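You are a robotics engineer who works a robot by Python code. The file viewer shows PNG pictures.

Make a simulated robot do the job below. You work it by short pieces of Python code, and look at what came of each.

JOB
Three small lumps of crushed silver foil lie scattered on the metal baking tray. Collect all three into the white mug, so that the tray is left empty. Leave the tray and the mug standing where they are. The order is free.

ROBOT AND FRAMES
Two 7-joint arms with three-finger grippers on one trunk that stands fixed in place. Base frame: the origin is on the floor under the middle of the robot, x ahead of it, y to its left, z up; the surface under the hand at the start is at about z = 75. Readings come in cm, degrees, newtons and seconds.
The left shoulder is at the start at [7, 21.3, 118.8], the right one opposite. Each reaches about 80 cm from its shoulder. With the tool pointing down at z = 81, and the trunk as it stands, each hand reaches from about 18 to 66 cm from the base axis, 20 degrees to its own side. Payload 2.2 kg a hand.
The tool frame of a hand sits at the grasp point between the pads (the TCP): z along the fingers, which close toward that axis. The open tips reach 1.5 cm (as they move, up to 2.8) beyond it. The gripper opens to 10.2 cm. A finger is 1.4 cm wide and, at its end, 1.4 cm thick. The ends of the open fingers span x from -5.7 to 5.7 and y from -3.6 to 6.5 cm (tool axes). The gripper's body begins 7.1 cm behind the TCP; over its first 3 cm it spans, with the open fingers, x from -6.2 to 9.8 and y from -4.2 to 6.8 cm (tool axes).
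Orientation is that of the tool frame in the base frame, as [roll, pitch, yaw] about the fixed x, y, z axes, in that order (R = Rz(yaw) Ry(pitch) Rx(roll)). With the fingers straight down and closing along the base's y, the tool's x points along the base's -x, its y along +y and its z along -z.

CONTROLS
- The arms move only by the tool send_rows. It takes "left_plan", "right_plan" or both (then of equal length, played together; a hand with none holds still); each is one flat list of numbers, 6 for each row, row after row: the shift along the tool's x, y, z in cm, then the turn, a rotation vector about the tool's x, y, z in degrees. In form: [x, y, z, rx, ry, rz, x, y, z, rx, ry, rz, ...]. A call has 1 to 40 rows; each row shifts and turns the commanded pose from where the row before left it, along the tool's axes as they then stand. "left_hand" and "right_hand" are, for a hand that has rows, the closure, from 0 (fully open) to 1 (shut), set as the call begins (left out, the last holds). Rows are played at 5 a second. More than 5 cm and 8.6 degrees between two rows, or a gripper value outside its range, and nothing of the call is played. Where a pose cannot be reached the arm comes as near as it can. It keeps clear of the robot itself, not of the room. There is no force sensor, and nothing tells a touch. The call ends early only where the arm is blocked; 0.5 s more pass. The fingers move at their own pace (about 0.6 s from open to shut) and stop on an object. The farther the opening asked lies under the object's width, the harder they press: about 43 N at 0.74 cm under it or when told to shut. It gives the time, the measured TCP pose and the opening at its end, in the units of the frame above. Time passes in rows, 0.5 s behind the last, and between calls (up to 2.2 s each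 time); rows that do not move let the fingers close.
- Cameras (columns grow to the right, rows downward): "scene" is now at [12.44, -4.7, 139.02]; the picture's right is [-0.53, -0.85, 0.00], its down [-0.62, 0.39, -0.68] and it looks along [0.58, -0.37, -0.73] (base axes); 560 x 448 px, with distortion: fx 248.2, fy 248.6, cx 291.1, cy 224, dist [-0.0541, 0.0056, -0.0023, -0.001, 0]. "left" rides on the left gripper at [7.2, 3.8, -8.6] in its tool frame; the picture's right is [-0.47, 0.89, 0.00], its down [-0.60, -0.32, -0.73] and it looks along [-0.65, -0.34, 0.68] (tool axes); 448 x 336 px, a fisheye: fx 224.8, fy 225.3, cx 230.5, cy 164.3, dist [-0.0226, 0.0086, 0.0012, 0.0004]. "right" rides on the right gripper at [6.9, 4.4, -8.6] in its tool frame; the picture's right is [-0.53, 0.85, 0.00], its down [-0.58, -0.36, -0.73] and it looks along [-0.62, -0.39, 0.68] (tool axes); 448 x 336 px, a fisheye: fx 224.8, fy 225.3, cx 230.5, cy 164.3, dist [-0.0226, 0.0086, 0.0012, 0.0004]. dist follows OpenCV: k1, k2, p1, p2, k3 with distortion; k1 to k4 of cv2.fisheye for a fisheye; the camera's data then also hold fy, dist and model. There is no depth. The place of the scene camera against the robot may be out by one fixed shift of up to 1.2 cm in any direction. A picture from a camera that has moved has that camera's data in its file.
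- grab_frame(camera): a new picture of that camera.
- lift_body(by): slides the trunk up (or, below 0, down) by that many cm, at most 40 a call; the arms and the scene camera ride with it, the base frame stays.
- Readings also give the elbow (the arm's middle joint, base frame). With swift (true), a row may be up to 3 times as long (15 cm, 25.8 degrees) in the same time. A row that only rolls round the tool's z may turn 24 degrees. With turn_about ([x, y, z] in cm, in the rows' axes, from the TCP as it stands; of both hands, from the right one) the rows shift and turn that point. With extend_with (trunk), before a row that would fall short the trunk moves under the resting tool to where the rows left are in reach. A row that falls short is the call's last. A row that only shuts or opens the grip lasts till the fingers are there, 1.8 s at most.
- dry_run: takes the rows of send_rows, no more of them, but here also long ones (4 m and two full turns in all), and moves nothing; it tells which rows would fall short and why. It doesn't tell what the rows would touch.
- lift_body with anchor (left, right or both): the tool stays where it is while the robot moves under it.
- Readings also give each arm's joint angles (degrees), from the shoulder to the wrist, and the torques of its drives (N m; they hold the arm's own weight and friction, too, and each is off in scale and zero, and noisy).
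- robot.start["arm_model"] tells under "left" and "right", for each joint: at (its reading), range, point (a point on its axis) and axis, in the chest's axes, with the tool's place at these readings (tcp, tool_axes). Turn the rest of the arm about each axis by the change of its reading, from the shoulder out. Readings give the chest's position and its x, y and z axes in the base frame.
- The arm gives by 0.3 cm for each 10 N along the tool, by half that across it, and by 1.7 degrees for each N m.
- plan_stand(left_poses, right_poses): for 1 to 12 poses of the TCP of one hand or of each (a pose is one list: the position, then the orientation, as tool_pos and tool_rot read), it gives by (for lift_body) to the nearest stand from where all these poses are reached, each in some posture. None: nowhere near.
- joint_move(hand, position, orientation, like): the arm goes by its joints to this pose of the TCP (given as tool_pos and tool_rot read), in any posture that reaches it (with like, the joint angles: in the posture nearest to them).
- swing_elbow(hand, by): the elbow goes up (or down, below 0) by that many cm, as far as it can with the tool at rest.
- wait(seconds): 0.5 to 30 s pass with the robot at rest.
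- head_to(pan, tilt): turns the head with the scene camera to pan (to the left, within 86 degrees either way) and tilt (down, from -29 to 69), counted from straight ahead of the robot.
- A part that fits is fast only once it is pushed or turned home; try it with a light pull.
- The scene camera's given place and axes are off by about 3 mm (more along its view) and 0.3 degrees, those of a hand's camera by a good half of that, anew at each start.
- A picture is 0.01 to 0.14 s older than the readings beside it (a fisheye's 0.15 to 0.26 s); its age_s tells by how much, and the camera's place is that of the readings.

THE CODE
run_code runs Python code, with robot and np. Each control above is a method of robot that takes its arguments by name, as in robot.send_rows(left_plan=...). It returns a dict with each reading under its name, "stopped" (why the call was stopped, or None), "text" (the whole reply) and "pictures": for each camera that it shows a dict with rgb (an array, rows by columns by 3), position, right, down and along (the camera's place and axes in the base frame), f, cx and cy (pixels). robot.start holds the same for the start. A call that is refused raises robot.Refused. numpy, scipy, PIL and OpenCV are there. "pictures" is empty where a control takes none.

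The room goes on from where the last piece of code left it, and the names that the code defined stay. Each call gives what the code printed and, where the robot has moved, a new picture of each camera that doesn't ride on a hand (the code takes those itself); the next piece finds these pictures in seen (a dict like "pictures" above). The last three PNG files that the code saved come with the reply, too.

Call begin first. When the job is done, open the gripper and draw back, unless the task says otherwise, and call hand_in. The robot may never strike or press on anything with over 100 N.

Request:
begin()

```text
The code runs in /workdir/runs/start0.
clock: 0.0
left_tool_pos: [46.95, -9.05, 116.67]
left_tool_rot: [-180.0, 0.1, -179.9]
left_gripper_width: 9.97
left_joint angles: [118.1, -7.0, -94.2, 57.4, -62.3, 98.5, -114.5]
left_joint torques: [16.05, 5.08, 6.03, -3.66, -0.01, -0.1, -0.06]
left_elbow: [33.14, 14.92, 132.46]
right_tool_pos: [35.78, -44.8, 113.36]
right_tool_rot: [-180.0, 0.0, 180.0]
right_gripper_width: 9.94
right_joint angles: [6.1, 109.0, 8.4, 103.9, 112.2, -99.0, 16.0]
right_joint torques: [6.55, 12.33, 7.14, -1.84, 0.0, -0.05, -0.04]
right_elbow: [8.54, -49.74, 129.18]
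trunk travel left (down, up): [-72.5, 21.5]
chest position: [0.07, -0.05, 118.76]
chest axes: [[1.0, 0.0, 0.0], [0.0, 1.0, 0.0], [0.0, 0.0, 1.0]]
head pan, tilt: [-32.3, 46.8]
at 0 s; pictures: scene
```

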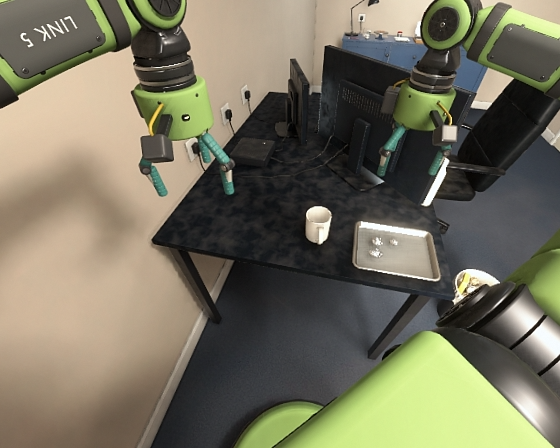

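```python
from PIL import Image
import cv2
print({k:(v if k not in('pictures','text') else '...') for k,v in robot.start.items()})
p=robot.start['pictures']['scene']
print({k:v for k,v in p.items() if k!='rgb'})
im=Image.fromarray(p['rgb']); im.crop((280,170,470,310)).resize((1140,840),Image.LANCZOS).save('a.png')
for c in ['left','right']:
    r=robot.grab_frame(camera=c)
    q=r['pictures'][c]
    print({k:v for k,v in q.items() if k!='rgb'})
    Image.fromarray(q['rgb']).resize((896,672),Image.LANCZOS).save(c+'.png')
```

```text
{'stopped': None, 'text': '...', 'clock': 0.0, 'left_tool_pos': [46.95, -9.05, 116.67], 'left_tool_rot': [-180.0, 0.1, -179.9], 'left_gripper_width': 9.97, 'left_joint angles': [118.1, -7.0, -94.2, 57.4, -62.3, 98.5, -114.5], 'left_joint torques': [16.05, 5.08, 6.03, -3.66, -0.01, -0.1, -0.06], 'left_elbow': [33.14, 14.92, 132.46], 'right_tool_pos': [35.78, -44.8, 113.36], 'right_tool_rot': [-180.0, 0.0, 180.0], 'right_gripper_width': 9.94, 'right_joint angles': [6.1, 109.0, 8.4, 103.9, 112.2, -99.0, 16.0], 'right_joint torques': [6.55, 12.33, 7.14, -1.84, 0.0, -0.05, -0.04], 'right_elbow': [8.54, -49.74, 129.18], 'trunk travel left (down, up)': [-72.5, 21.5], 'chest position': [0.07, -0.05, 118.76], 'chest axes': [[1.0, 0.0, 0.0], [0.0, 1.0, 0.0], [0.0, 0.0, 1.0]], 'head pan, tilt': [-32.3, 46.8], 'pictures': '...', 'arm_model': {'left': {'at': [118.11, -7.0, -94.24, 57.41, -62.3, 98.5, -114.45], 'range': [[-66.0, 170.0], [-23.0, 147.0], [-147.0, 147.0], [2.0, 144.0], [-164.0, 164.0], [-115.0, 115.0], [-172.0, 172.0]], 'point': [[7.0, 14.62, 0.0], [7.0, 21.33, 0.0], [14.92, 20.22, 4.23], [33.2, 14.81, 13.75], [39.09, 8.03, 16.4], [46.86, -9.0, 19.21], [46.86, -9.0, 13.71]], 'axis': [[0.0, -1.0, 0.0], [-0.4712, 0.0, 0.882], [-0.8755, 0.1218,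 -0.4676], [0.4778, 0.0734, -0.8754], [-0.4106, 0.8996, -0.1487], [0.9097, 0.4153, 0.0004], [-0.0007, 0.0006, 1.0]], 'slides': [False, False, False, False, False, False, False], 'tcp': [46.87, -9.01, -2.14], 'tool_axes': [[-1.0, -0.0015, -0.0007], [-0.0015, 1.0, -0.0006], [0.0007, -0.0006, -1.0]]}, 'right': {'at': [6.07, 109.0, 8.35, 103.88, 112.17, -98.99, 16.0], 'range': [[-66.0, 170.0], [-23.0, 147.0], [-147.0, 147.0], [2.0, 144.0], [-164.0, 164.0], [-115.0, 115.0], [-172.0, 172.0]], 'point': [[7.0, -14.62, 0.0], [7.0, -21.33, 0.0], [6.69, -29.88, 2.93], [8.75, -49.71, 10.46], [17.78, -49.88, 12.92], [35.75, -44.72, 15.88], [35.75, -44.72, 10.38]], 'axis': [[0.0, -1.0, 0.0], [-0.9944, 0.0, -0.1058], [-0.0344, -0.9455, 0.3238], [-0.2434, 0.3221, 0.9149], [0.9493, 0.2728, 0.1565], [0.2763, -0.9611, -0.0006], [0.0, 0.0006, -1.0]], 'slides': [False, False, False, False, False, False, False], 'tcp': [35.75, -44.71, -5.47], 'tool_axes': [[-1.0, -0.0007, 0.0], [-0.0007, 1.0, 0.0006], [0.0, 0.0006, -1.0]]}}}
{'position': array([ 12.44,  -4.7 , 139.02]), 'right': array([-0.5345, -0.8452,  0.    ]), 'down': array([-0.616 ,  0.3895, -0.6847]), 'along': array([ 0.5787, -0.366 , -0.7288]), 'f': 248.2, 'cx': 291.1, 'cy': 224.0, 'fy': 248.6, 'dist': array([-0.0541,  0.0056, -0.0023, -0.001 ,  0.    ]), 'model': 'radial', 'age_s': 0.023}
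{'position': array([ 39.64,  -5.2 , 125.21]), 'right': array([4.622e-01, 8.868e-01, 6.000e-04]), 'down': array([ 0.6047, -0.3157,  0.7311]), 'along': array([ 0.6485, -0.3376, -0.6822]), 'f': 224.8, 'cx': 230.5, 'cy': 164.3, 'fy': 225.3, 'dist': array([-0.0226,  0.0086,  0.0012,  0.0004]), 'model': 'fisheye', 'age_s': 0.167}
{'position': array([ 28.84, -40.32, 121.97]), 'right': array([0.5329, 0.8462, 0.0015]), 'down': array([ 0.5778, -0.3652,  0.7299]), 'along': array([ 0.6183, -0.3881, -0.6835]), 'f': 224.8, 'cx': 230.5, 'cy': 164.3, 'fy': 225.3, 'dist': array([-0.0226,  0.0086,  0.0012,  0.0004]), 'model': 'fisheye', 'age_s': 0.218}
at 0 s; pictures: a.png, left.png, right.png
```

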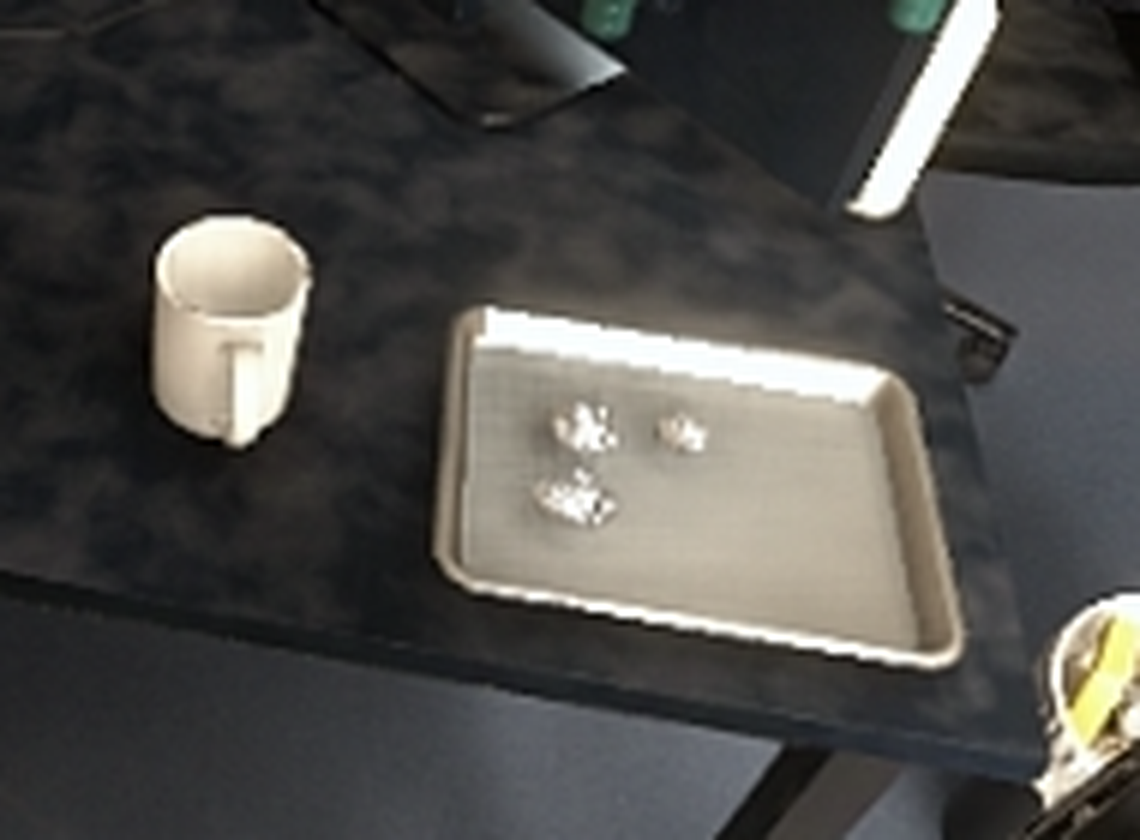

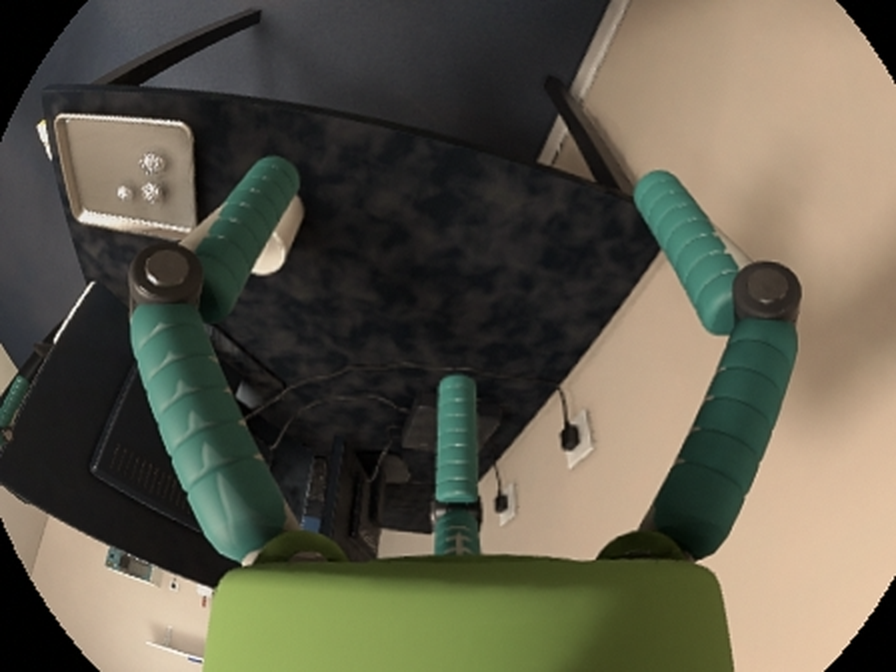

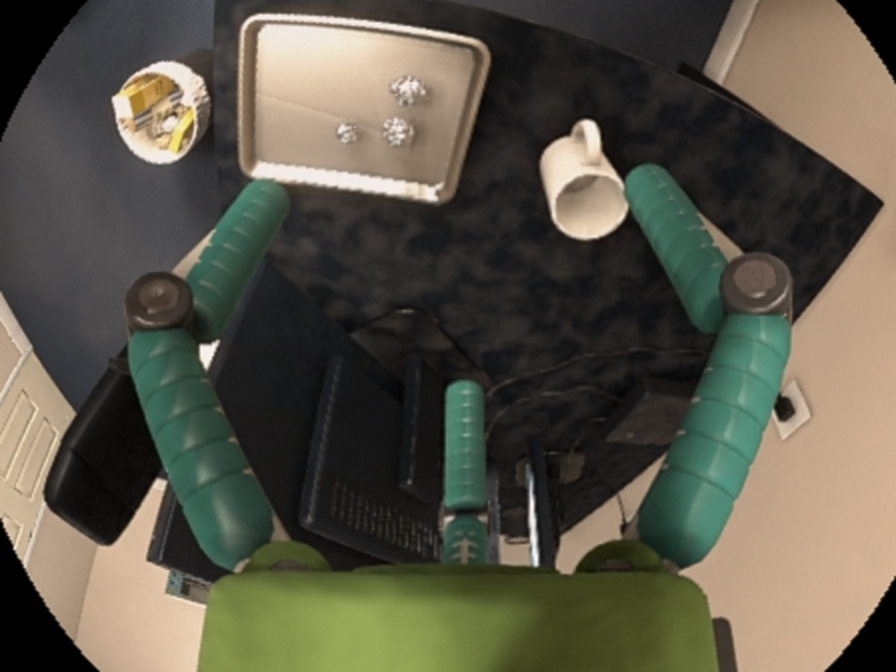

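```python
from scipy.spatial.transform import Rotation as Rot
def ray(p,u,v):
    K=np.array([[p['f'],0,p['cx']],[0,p['fy'],p['cy']],[0,0,1.]])
    pt=np.array([[[u,v]]],float)
    if p['model']=='fisheye': n=cv2.fisheye.undistortPoints(pt,K,np.array(p['dist'],float))[0,0]
    else: n=cv2.undistortPoints(pt,K,np.array(p['dist'],float))[0,0]
    d=n[0]*np.array(p['right'])+n[1]*np.array(p['down'])+np.array(p['along'])
    return np.array(p['position'],float),d/np.linalg.norm(d)
def onz(p,u,v,z):
    o,d=ray(p,u,v); return o+d*(z-o[2])/d[2]
def proj(p,X):
    X=np.atleast_2d(X).astype(float)-np.array(p['position'])
    c=np.stack([X@p['right'],X@p['down'],X@p['along']],1)
    K=np.array([[p['f'],0,p['cx']],[0,p['fy'],p['cy']],[0,0,1.]])
    if p['model']=='fisheye': r=cv2.fisheye.projectPoints(c[None],np.zeros(3),np.zeros(3),K,np.array(p['dist'],float))[0]
    else: r=cv2.projectPoints(c,np.zeros(3),np.zeros(3),K,np.array(p['dist'],float))[0]
    return r.reshape(-1,2)
def tri(obs):
    A=np.zeros((3,3));b=np.zeros(3);rs=[]
    for p,u,v in obs:
        o,d=ray(p,u,v);M=np.eye(3)-np.outer(d,d);A+=M;b+=M@o;rs.append((o,M))
    X=np.linalg.solve(A,b)
    return X.round(2),[round(float(np.linalg.norm(M@(X-o))),2) for o,M in rs]
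S0=robot.start['pictures']['scene']
L0=robot.grab_frame(camera='left')['pictures']['left']
R0=robot.grab_frame(camera='right')['pictures']['right']
def sc(x,y): return (S0,280+(x+.5)/6-.5,170+(y+.5)/6-.5)
def h(p,x,y): return (p,(x+.5)/2-.5,(y+.5)/2-.5)
print('A',tri([sc(576,500),h(L0,152,162),h(R0,408,90)]))
print('B',tri([sc(586,430),h(L0,150,192),h(R0,397,131)]))
print('C',tri([sc(683,433),h(L0,124,192),h(R0,347,131)]))
print('mug',tri([sc(233,268),h(R0,589,206)]))
for n,o in dict(c1=[sc(440,580),h(L0,190,123),h(R0,488,42)],c2=[sc(460,310),h(L0,196,232),h(R0,447,201)],c3=[sc(910,375),h(L0,76,220),h(R0,243,175)],c4=[sc(958,665),h(L0,57,116),h(R0,243,18)]).items(): print(n,tri(o))
print('table corner',tri([(S0,152,239),h(R0,884,203)]))
print('monitor corner',tri([sc(860,210),h(L0,94,283)]))
```

```text
A (array([ 37.28, -51.91,  76.09]), [0.28, 0.28, 0.1])
B (array([ 40.24, -55.44,  76.71]), [0.16, 0.2, 0.05])
C (array([ 37.15, -59.87,  76.54]), [0.26, 0.27, 0.11])
mug (array([ 54.54, -41.5 ,  84.54]), [0.1, 0.1])
c1 (array([ 37.25, -42.32,  76.36]), [0.33, 0.28, 0.18])
c2 (array([ 50.51, -55.76,  76.11]), [0.69, 1.13, 0.46])
c3 (array([ 33.26, -74.27,  76.2 ]), [0.37, 0.25, 0.13])
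c4 (array([ 19.86, -60.52,  76.14]), [0.25, 0.25, 0.25])
table corner (array([82.1 ,  6.79, 75.49]), [0.05, 0.05])
monitor corner (array([ 43.44, -82.89,  77.1 ]), [0.06, 0.06])
at 0 s; pictures: none, as the robot has not moved
```

```python
print(tri([(S0,473,92),h(R0,150,560)]))
print(tri([(S0,426,205),h(R0,268,262),h(L0,94,283)]))
print(tri([(S0,325,46),h(L0,215,585)]))
for q in [(361,191),(384,182),(328,165)]: print(onz(S0,*q,75.5))
state=dict(robot.start)
def Rm(rpy): return Rot.from_euler('xyz',rpy,degrees=True)
def down(yaw): return Rm([180,0,yaw])
def rows_to(pos,R,frm=None,step=3.0,astep=7.0,hand='right'):
    if frm is None: p0=np.array(state[hand+'_tool_pos']);R0_=Rm(state[hand+'_tool_rot'])
    else: p0,R0_=frm
    pos=np.array(pos,float)
    rv=(R0_.inv()*R).as_rotvec()
    n=int(max(1,np.ceil(np.linalg.norm(pos-p0)/step),np.ceil(np.degrees(np.linalg.norm(rv))/astep)))
    rows=[];Rc=R0_
    for i in range(n):
        rows+=list(Rc.inv().apply((pos-p0)/n))+list(np.degrees(rv/n))
        Rc=Rc*Rot.from_rotvec(rv/n)
    return [float(x) for x in rows]
def upd(r):
    for k,v in r.items():
        if k not in('pictures','text'): state[k]=v
    print('t',r.get('clock'),'stopped',r['stopped'],r.get('right_tool_pos'),r.get('right_tool_rot'),'w',r.get('right_gripper_width'),'j',r.get('right_joint angles'),'elbow',r.get('right_elbow'))
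    return r
def go(pos,R,grip=None,step=3.0,astep=7.0):
    kw=dict(right_plan=rows_to(pos,R,step=step,astep=astep))
    if grip is not None: kw['right_hand']=grip
    return upd(robot.send_rows(**kw))
def grip(g,n=4):
    return upd(robot.send_rows(right_plan=[0.]*6*n,right_hand=g))
def snap(name='r.png',s=2.5):
    q=robot.grab_frame(camera='right')['pictures']['right']
    Image.fromarray(q['rgb']).resize((int(448*s),int(336*s)),Image.LANCZOS).save(name)
    return q
for pos in [(37,-55,95),(37,-60,77),(54.5,-41.5,88)]:
    print(robot.dry_run(right_plan=rows_to(pos,down(180)))['text'])
```

```text
(array([ 43.28, -79.99, 117.47]), [0.35, 0.35])
(array([ 42.99, -80.43,  78.68]), [1.56, 1.27, 0.32])
(array([ 70.66, -52.48, 122.28]), [2.85, 2.85])
[ 63.18784515 -70.17800653  75.5       ]
[ 62.38710488 -82.67289023  75.5       ]
[ 84.89995099 -70.35048833  75.5       ]
every row is in reach
every row is in reach
right hand would fall short: row 11 (row 11: joint 1, 2 at its end (1 is at the shoulder); short by 0.9 cm and 0.0 degrees; another posture of the arm reaches the last pose; with extend_with the robot looks for a place from which the rows are in reach)
at 0 s; pictures: scene
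```

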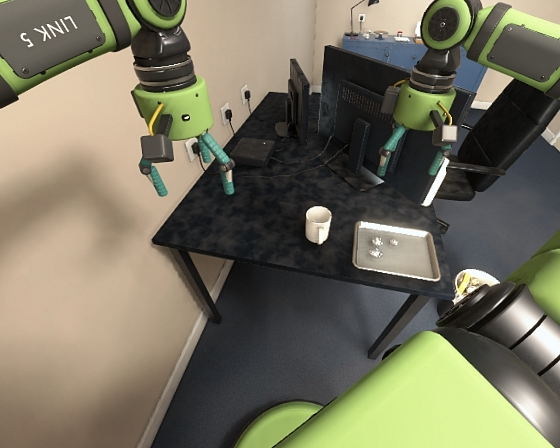

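```python
go((38,-54,96),down(180))
R1=snap('r1.png')
go((41,-57,86),down(180))
R2=snap('r2.png')
```

```text
t 2.1 stopped None [37.83, -53.85, 95.98] [179.9, -0.1, -179.9] w 9.94 j [9.0, 88.7, -10.4, 90.9, 88.8, -88.7, 1.0] elbow [9.96, -51.39, 118.24]
t 3.6 stopped None [41.16, -56.98, 85.88] [179.9, 0.0, -179.9] w 9.94 j [23.5, 68.1, -18.7, 70.6, 69.1, -89.3, -11.3] elbow [14.4, -48.83, 108.68]
at 4 s; pictures: scene, r1.png, r2.png
```

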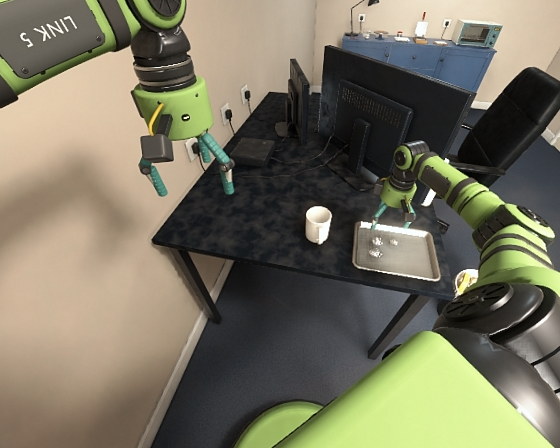

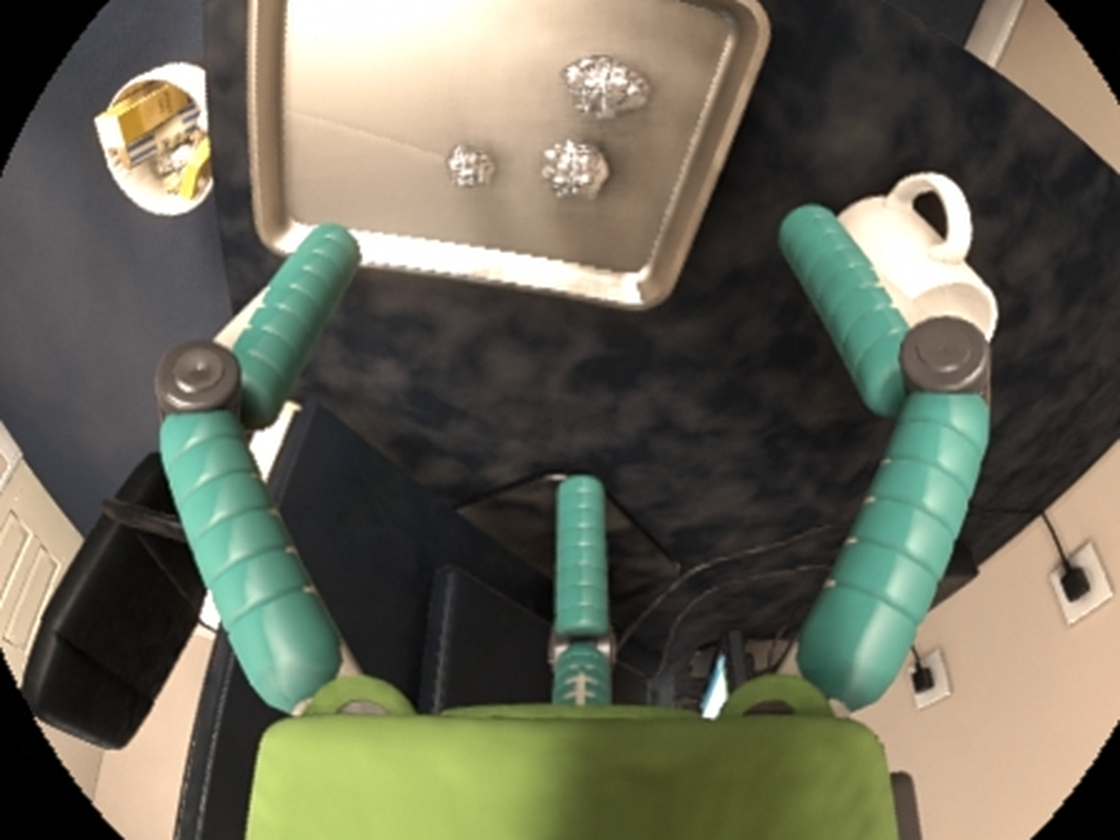

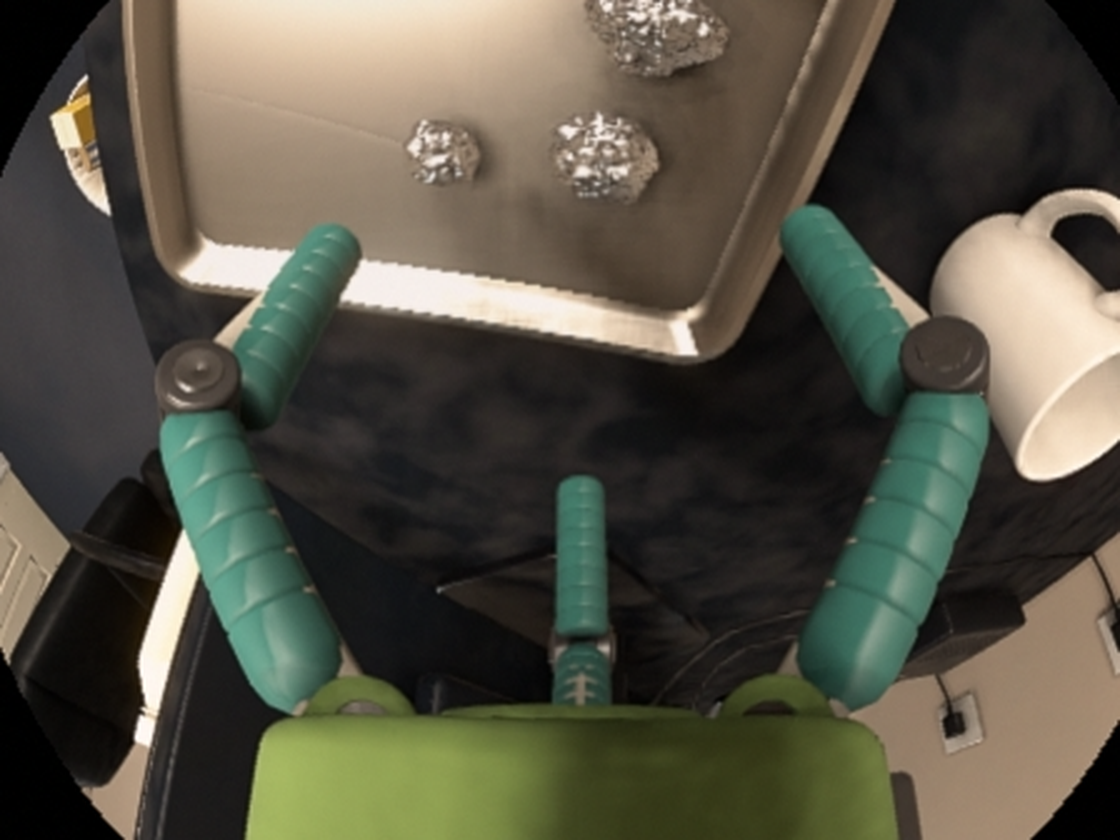

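```python
go((33,-50,86),down(180),grip=0.4)
R3=snap('r3.png')
go((33,-59,86),down(180),grip=0.6)
R4=snap('r4.png')
def ortho(p,z,x0=28,x1=50,y0=-68,y1=-42,s=30):
    xs=np.linspace(x1,x0,int((x1-x0)*s));ys=np.linspace(y1,y0,int((y1-y0)*s))
    X,Y=np.meshgrid(xs,ys,indexing='ij')
    uv=proj(p,np.stack([X.ravel(),Y.ravel(),np.full(X.size,z)],1)).reshape(*X.shape,2).astype(np.float32)
    im=cv2.remap(np.ascontiguousarray(p['rgb']),uv[...,0],uv[...,1],cv2.INTER_CUBIC)
    for x in range(int(np.ceil(x0/2)*2),int(x1)+1,2):
        r=int((x1-x)*s); cv2.line(im,(0,r),(im.shape[1],r),(0,200,255),1); cv2.putText(im,str(x),(2,r-2),0,0.45,(255,255,0),1)
    for y in range(int(np.ceil(y0/2)*2),int(y1)+1,2):
        c=int((y1-y)*s); cv2.line(im,(c,0),(c,im.shape[0]),(0,200,255),1); cv2.putText(im,str(y),(c+2,12),0,0.45,(255,255,0),1)
    return im
Image.fromarray(np.vstack([np.hstack([ortho(R1,76.6),ortho(R2,76.6)]),np.hstack([ortho(R3,76.6),ortho(R4,76.6)])])).save('o.png')
```

```text
t 5.1 stopped None [32.81, -50.05, 86.02] [180.0, 0.1, 179.8] w 5.88 j [-11.6, 103.4, -25.0, 103.6, 96.0, -51.5, 10.1] elbow [10.8, -50.89, 124.62]
t 6.3 stopped None [33.21, -58.96, 86.13] [179.8, 0.1, 179.8] w 3.88 j [-9.1, 96.4, -22.8, 82.7, 102.0, -59.5, -11.3] elbow [9.94, -51.51, 121.08]
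at 6 s; pictures: scene, r3.png, r4.png, o.png
```

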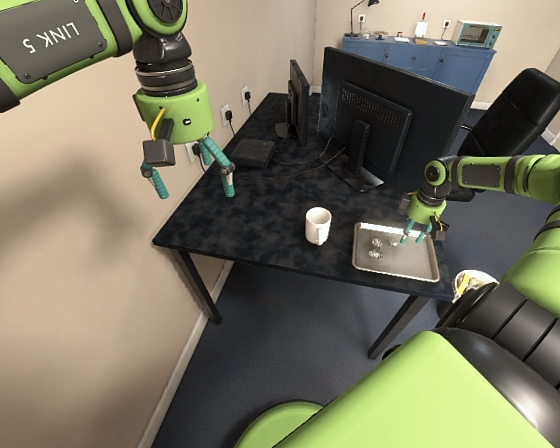

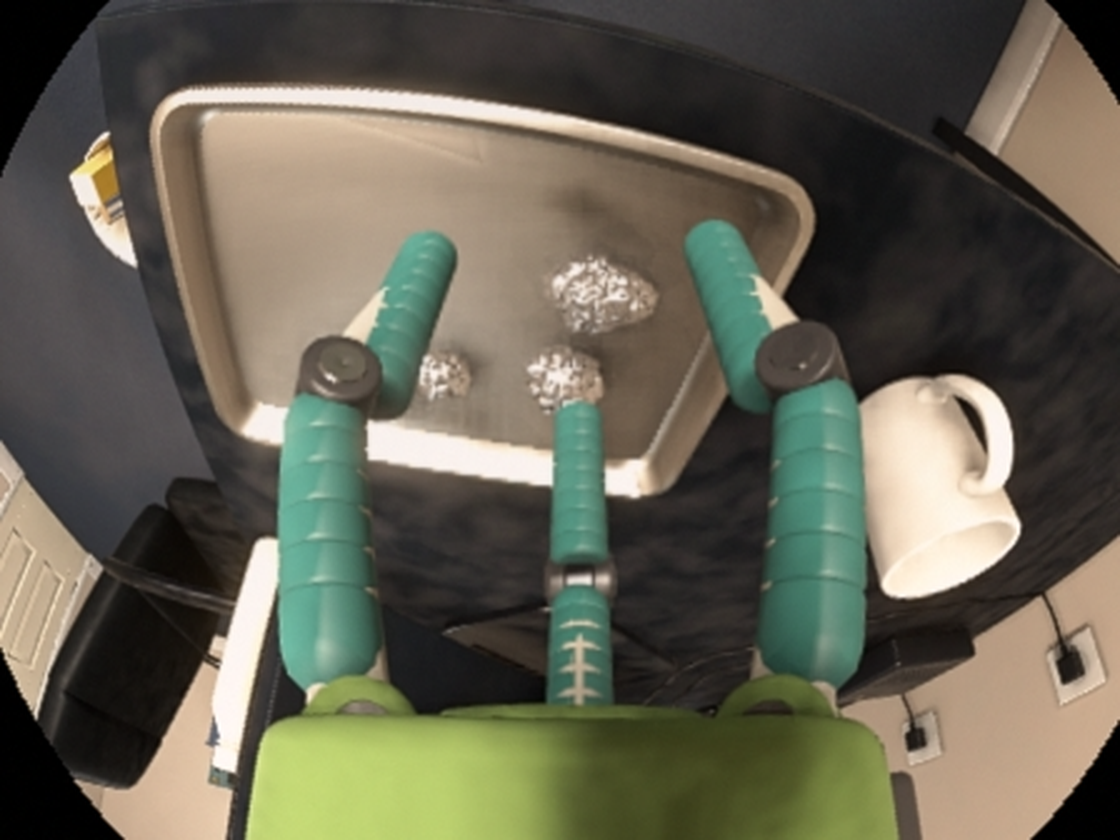

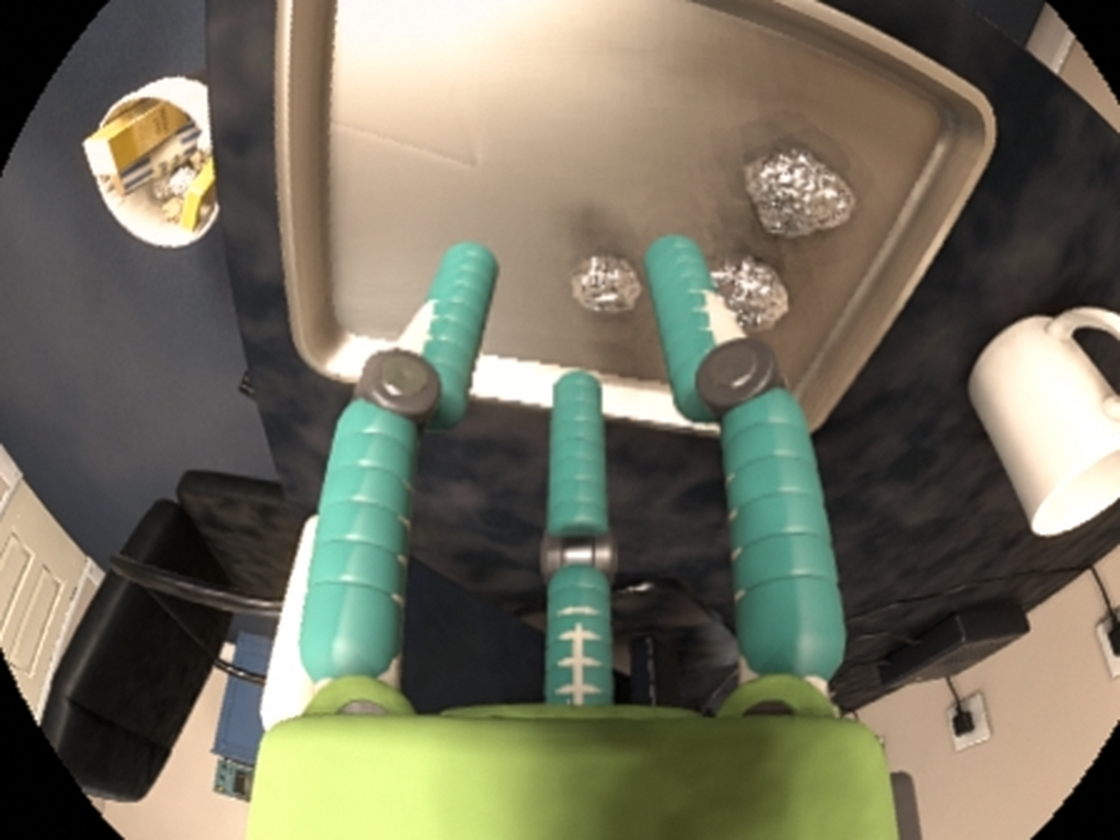

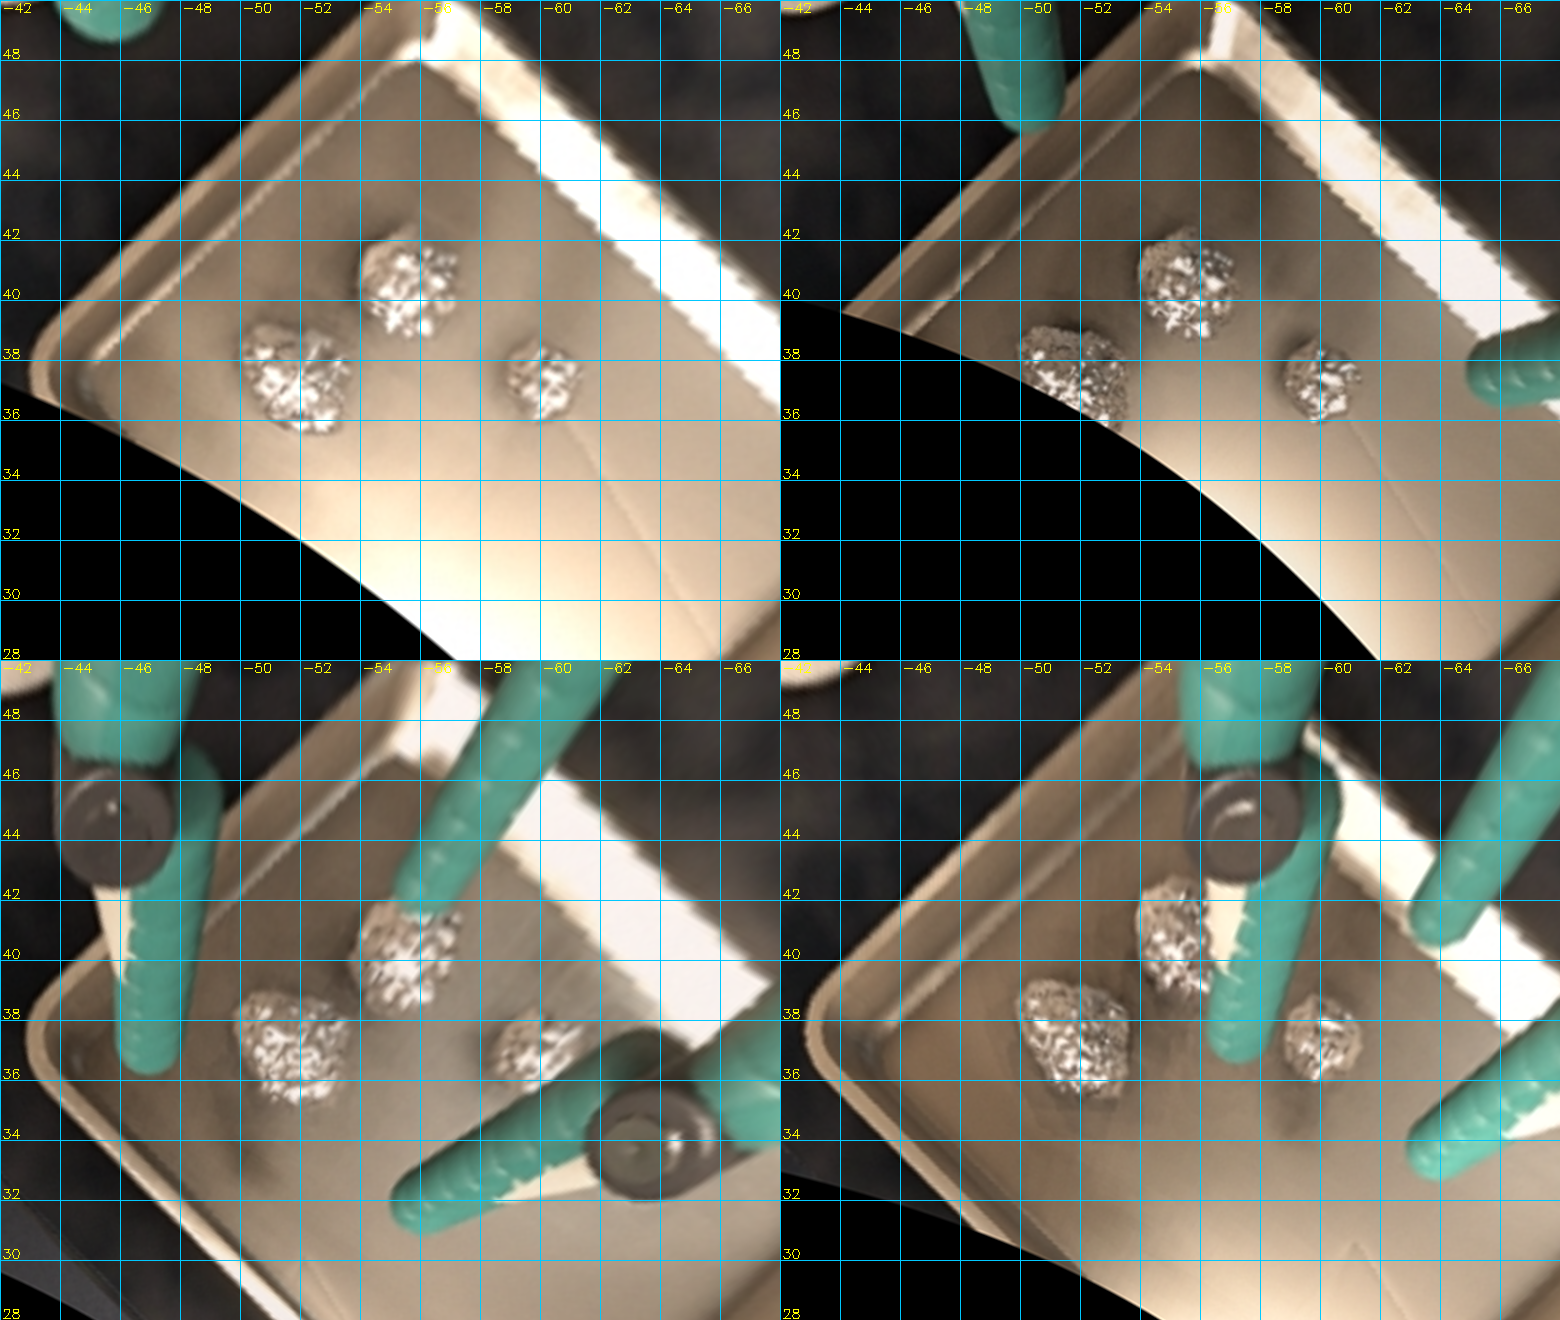

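```python
def g(p,x,y): return (p,(x+.5)/2.5-.5,(y+.5)/2.5-.5)
print('floor corner',tri([g(R1,640,275),g(R2,695,314),g(R3,645,457)]))
print('floor corner2',tri([g(R1,292,224),g(R2,200,238),g(R3,255,403),g(R4,345,335)]))
print('A',tri([g(R1,604,87),g(R3,602,295),g(R4,798,192)]))
print('B',tri([g(R1,575,169),g(R2,604,157),g(R3,565,380)]))
print('C',tri([g(R1,470,166),g(R2,443,152),g(R4,605,284)]))
# finger tips
def tipest(p,tp,trot,pts):
    R=Rm(trot)
    for (x,y),az in pts:
        o,d=ray(*g(p,x,y)); o=R.inv().apply(o-tp); d=R.inv().apply(d)
        n=np.array([-np.sin(np.radians(az)),np.cos(np.radians(az)),0])
        t=-(o@n)/(d@n); X=o+t*d; print(az,X.round(2),'r',np.hypot(*X[:2]).round(2))
tipest(R2,np.array([41.16,-56.98,85.88]),[179.9,0,-179.9],[((332,252),-30),((810,234),90)])
tipest(R3,np.array([32.81,-50.05,86.02]),[180,.1,179.8],[((430,259),-30),((714,249),90)])
tipest(R4,np.array([33.21,-58.96,86.13]),[179.8,.1,179.8],[((469,269),-30),((674,263),90)])
# mug rim fit
from scipy.optimize import least_squares
rim=[g(R3,*q) for q in [(884,583),(905,596),(950,589),(995,564),(1017,528),(995,516),(950,526),(905,553)]]+[h(R0,*q) for q in [(552,208),(560,228),(588,238),(618,224),(622,186),(592,172),(564,184)]]+[sc(*q) for q in [(157,268),(232,217),(310,268),(232,320)]]
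def res(v): return [np.linalg.norm(onz(p,u,w,v[2])[:2]-v[:2])-v[3] for p,u,w in rim]
s=least_squares(res,[54.5,-41.5,84.5,4]);print(s.x,np.round(s.fun,2))
print(state['chest position'])
```

```text
floor corner (array([ 50.02, -56.35,  74.  ]), [0.19, 0.13, 0.09])
floor corner2 (array([ 33.34, -71.86,  75.29]), [0.22, 0.21, 0.31, 0.29])
A (array([ 37.52, -51.87,  76.08]), [0.1, 0.09, 0.09])
B (array([ 40.73, -55.72,  75.89]), [0.05, 0.04, 0.05])
C (array([ 37.31, -60.05,  76.52]), [0.03, 0.06, 0.04])
-30 [ 5.1  -2.95  0.96] r 5.89
90 [0.   5.65 1.19] r 5.65
-30 [ 3.25 -1.87  2.13] r 3.75
90 [0.   3.59 2.23] r 3.59
-30 [ 2.31 -1.33  2.39] r 2.66
90 [0.   2.77 2.26] r 2.77
[ 54.63394226 -41.49896399  84.41979899   4.0206152 ] [-0.07 -0.19  0.42  0.35 -0.2   0.11  0.57  0.41 -0.19 -0.22 -0.18 -0.1
 -0.07 -0.07 -0.19 -0.06  0.06  0.04 -0.42]
[0.02, 0.06, 119.16]
at 6 s; pictures: none, as the robot has not moved
```

```python
def patch(p,z,x0,x1,y0,y1,s=8):
    xs=np.linspace(x1,x0,int((x1-x0)*s));ys=np.linspace(y1,y0,int((y1-y0)*s))
    X,Y=np.meshgrid(xs,ys,indexing='ij')
    uv=proj(p,np.stack([X.ravel(),Y.ravel(),np.full(X.size,z)],1)).reshape(*X.shape,2).astype(np.float32)
    return cv2.remap(cv2.cvtColor(np.ascontiguousarray(p['rgb']),cv2.COLOR_RGB2GRAY).astype(np.float32),uv[...,0],uv[...,1],cv2.INTER_CUBIC)
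def ncc(a,b,sg=16):
    a=cv2.GaussianBlur(a,(0,0),1.2)-cv2.GaussianBlur(a,(0,0),sg);b=cv2.GaussianBlur(b,(0,0),1.2)-cv2.GaussianBlur(b,(0,0),sg)
    return float((a*b).sum()/np.sqrt((a*a).sum()*(b*b).sum()))
zs=np.arange(73,78.5,.1)
for nm,box,pairs in [('table',(41,47,-44,-36),[('R0','R4'),('R0','R3'),('R1','R4'),('L0','R4'),('L0','R0')]),('table2',(52,60,-60,-52),[('R0','R1'),('R0','R2'),('R1','R2')]),
     ('A',(35.5,39,-53.5,-50),[('R1','R4'),('R3','R4'),('R1','R3')]),('B',(39,42,-57,-54),[('R1','R2')]),('C',(36,38.5,-61.3,-58.9),[('R2','R4'),('R1','R4')])]:
    for a,b in pairs:
        c=[ncc(patch(globals()[a],z,*box),patch(globals()[b],z,*box)) for z in zs]
        print(nm,a,b,round(zs[np.argmax(c)],1),round(max(c),2))
Image.fromarray(np.vstack([np.hstack([ortho(R1,75.2),ortho(R2,75.2)]),np.hstack([ortho(R3,75.2),ortho(R4,75.2)])])).save('o.png')
```

```text
table R0 R4 75.6 0.81
table R0 R3 74.8 0.55
table R1 R4 75.7 0.93
table L0 R4 75.6 0.56
table L0 R0 74.6 0.91
table2 R0 R1 75.1 0.93
table2 R0 R2 75.3 0.85
table2 R1 R2 75.4 0.84
A R1 R4 78.0 0.8
A R3 R4 77.1 0.69
A R1 R3 76.7 0.74
B R1 R2 78.0 0.96
C R2 R4 77.8 0.87
C R1 R4 77.2 0.77
at 6 s; pictures: o.png
```

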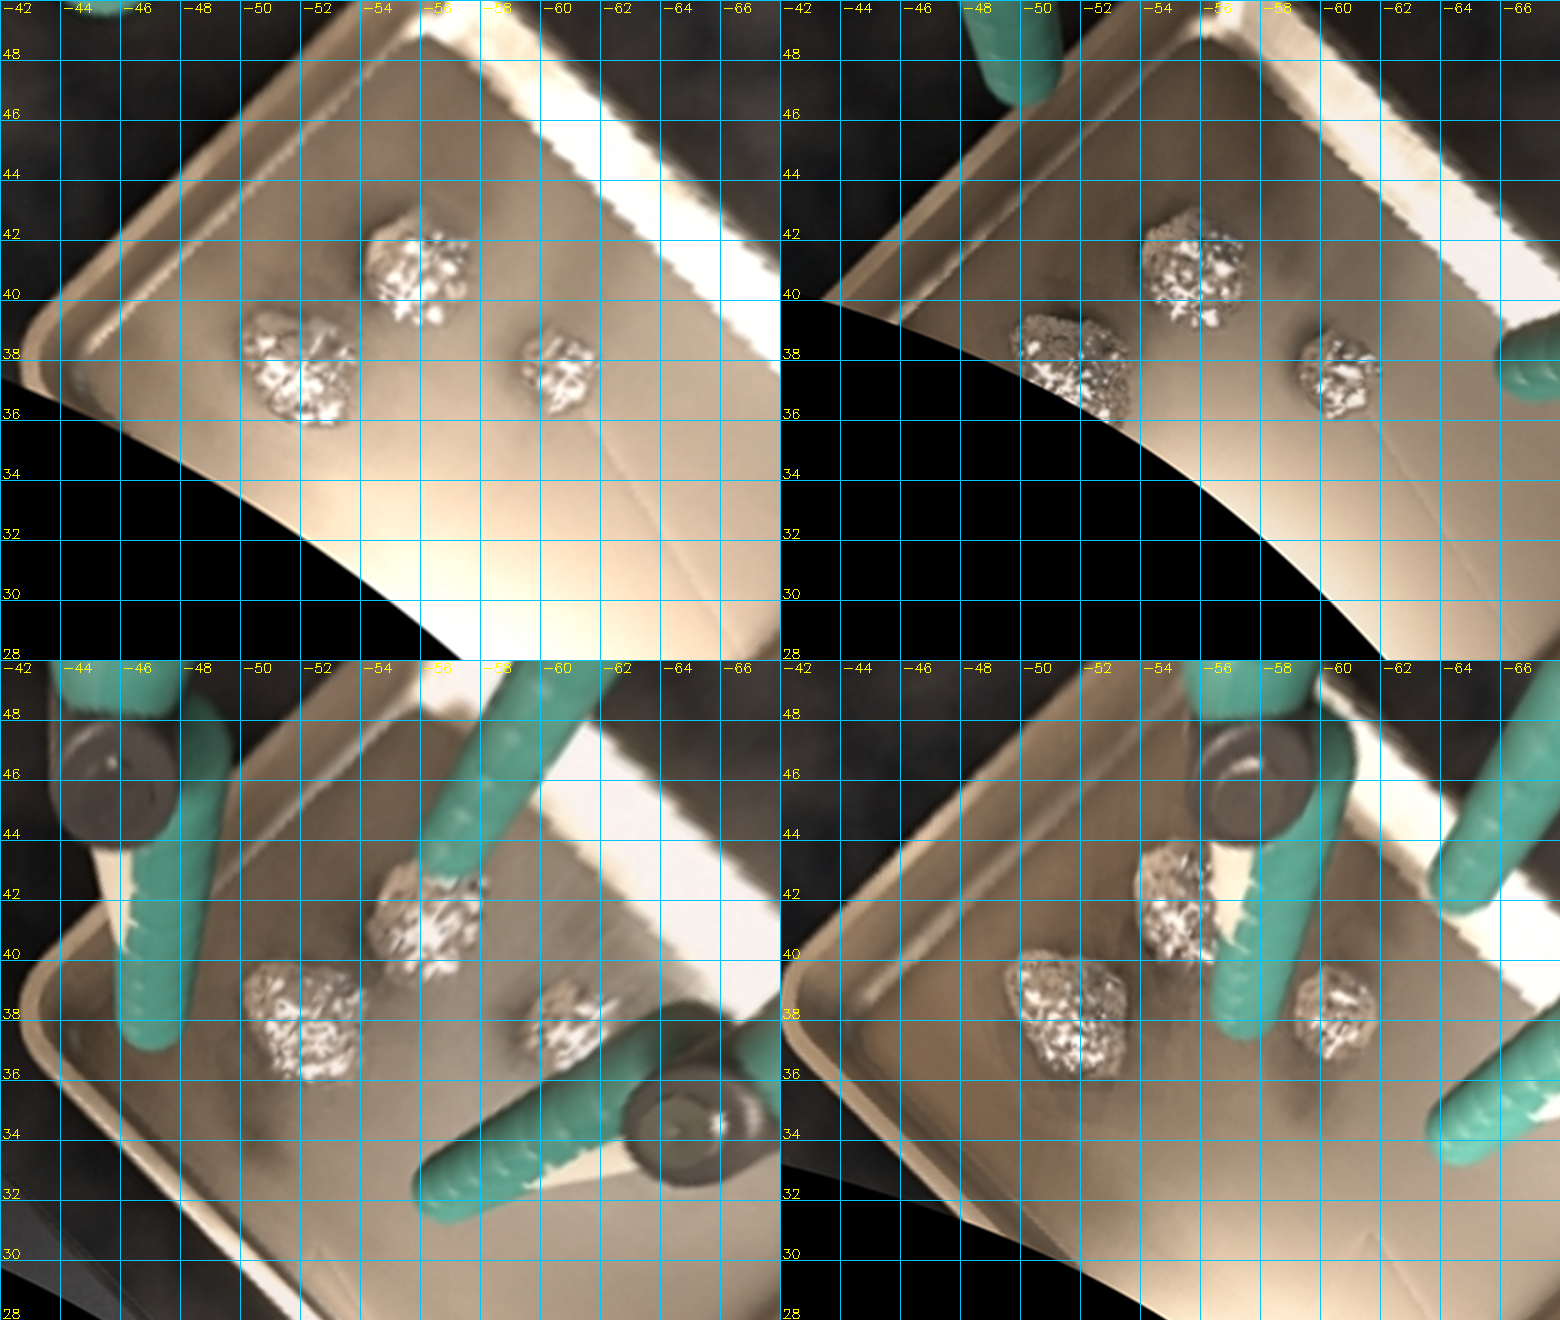

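```python
go((37.3,-60.1,86),down(180),grip=0.48)
go((37.3,-60.1,81.5),down(180),step=1.5)
R5=snap('r5.png')
print(onz(*g(R5,575,300),76.5))
Image.fromarray(ortho(R5,76.5)).save('o.png')
p0=(np.array(state['right_tool_pos']),Rm(state['right_tool_rot']))
rows=rows_to((37.3,-60.1,93),down(180))+rows_to((54.6,-41.5,93),down(180),frm=(np.array((37.3,-60.1,93)),down(180)))+rows_to((54.6,-41.5,86),down(180),frm=(np.array((54.6,-41.5,93)),down(180)))
print(robot.dry_run(right_plan=rows)['text'])
```

```text
t 7.3 stopped None [37.02, -60.05, 86.01] [-179.8, -0.2, -179.6] w 5.07 j [10.3, 75.3, -13.8, 71.5, 76.9, -82.8, -14.8] elbow [11.07, -50.56, 111.41]
t 8.7 stopped None [37.56, -60.02, 81.4] [-179.7, 0.1, 179.9] w 5.07 j [13.6, 68.9, -16.9, 65.5, 71.9, -79.6, -17.2] elbow [12.53, -49.3, 108.55]
[ 38.85214955 -60.85937413  76.5       ]
every row is in reach
at 10 s; pictures: scene, r5.png, o.png
```

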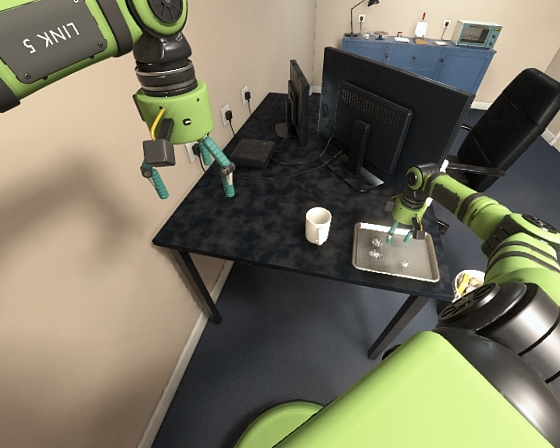

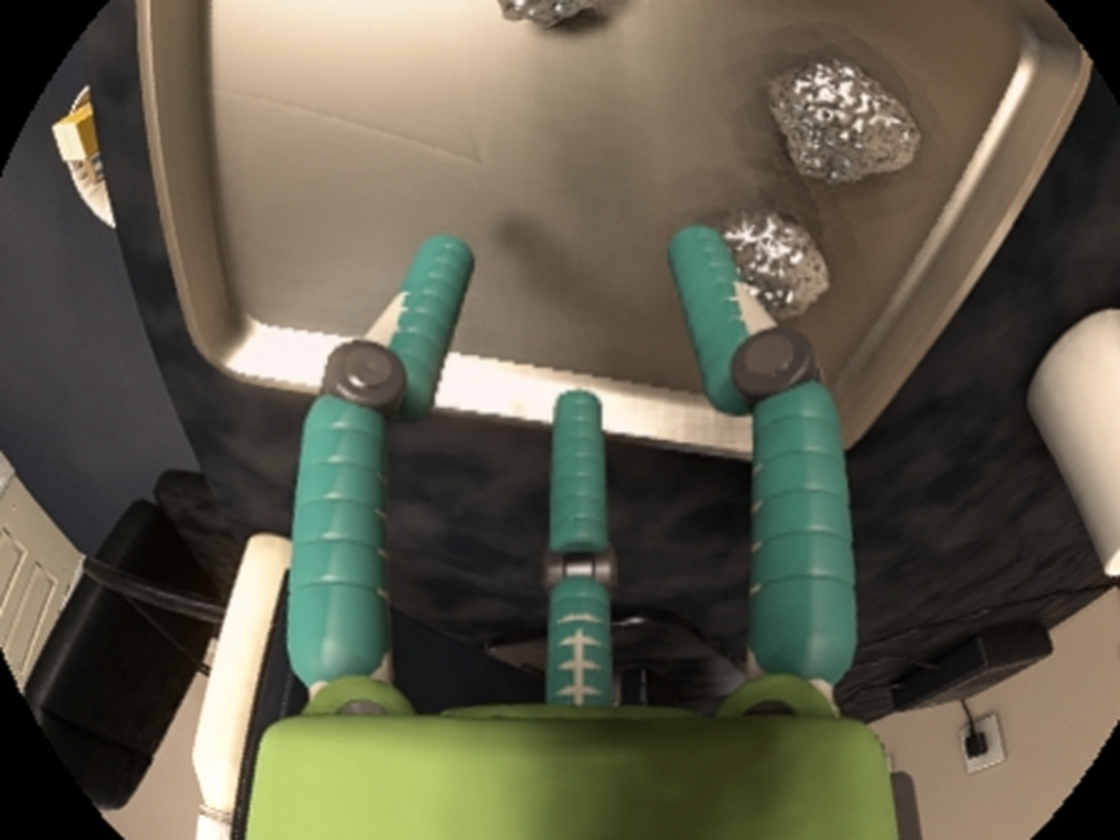

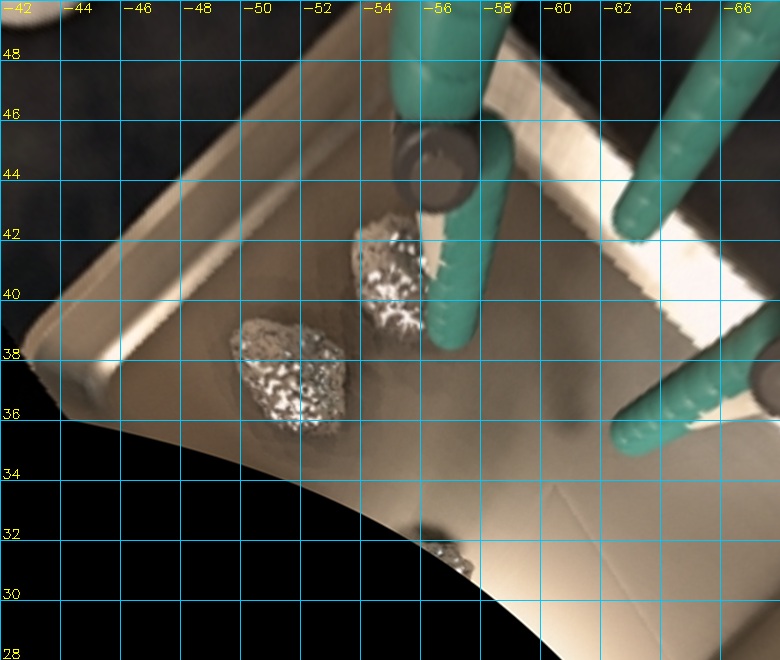

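```python
go((37.3,-60.1,88),down(180),step=1.5)
go((31,-57,88),down(180),step=1.5)
R6=snap('r6.png')
upd(robot.wait(seconds=2))
R7=snap('r7.png')
Image.fromarray(np.hstack([ortho(R6,76.5,x0=22,x1=46),ortho(R7,76.5,x0=22,x1=46)])).save('o.png')
```

```text
t 12.9 stopped None [37.21, -60.07, 87.9] [179.7, 0.0, 179.9] w 5.07 j [10.6, 76.8, -12.4, 72.4, 78.3, -84.9, -14.3] elbow [10.95, -50.61, 112.75]
t 14.6 stopped None [31.12, -57.05, 87.94] [-180.0, 0.2, -179.9] w 5.07 j [-3.4, 107.2, -37.2, 92.8, 110.1, -50.2, -10.0] elbow [9.53, -50.88, 126.28]
t 16.6 stopped None [30.97, -57.2, 87.91] [-180.0, 0.1, -179.9] w 5.07 j [-3.4, 107.2, -37.3, 92.6, 110.2, -50.3, -10.3] elbow [9.53, -50.88, 126.28]
at 17 s; pictures: scene, r6.png, r7.png, o.png
```

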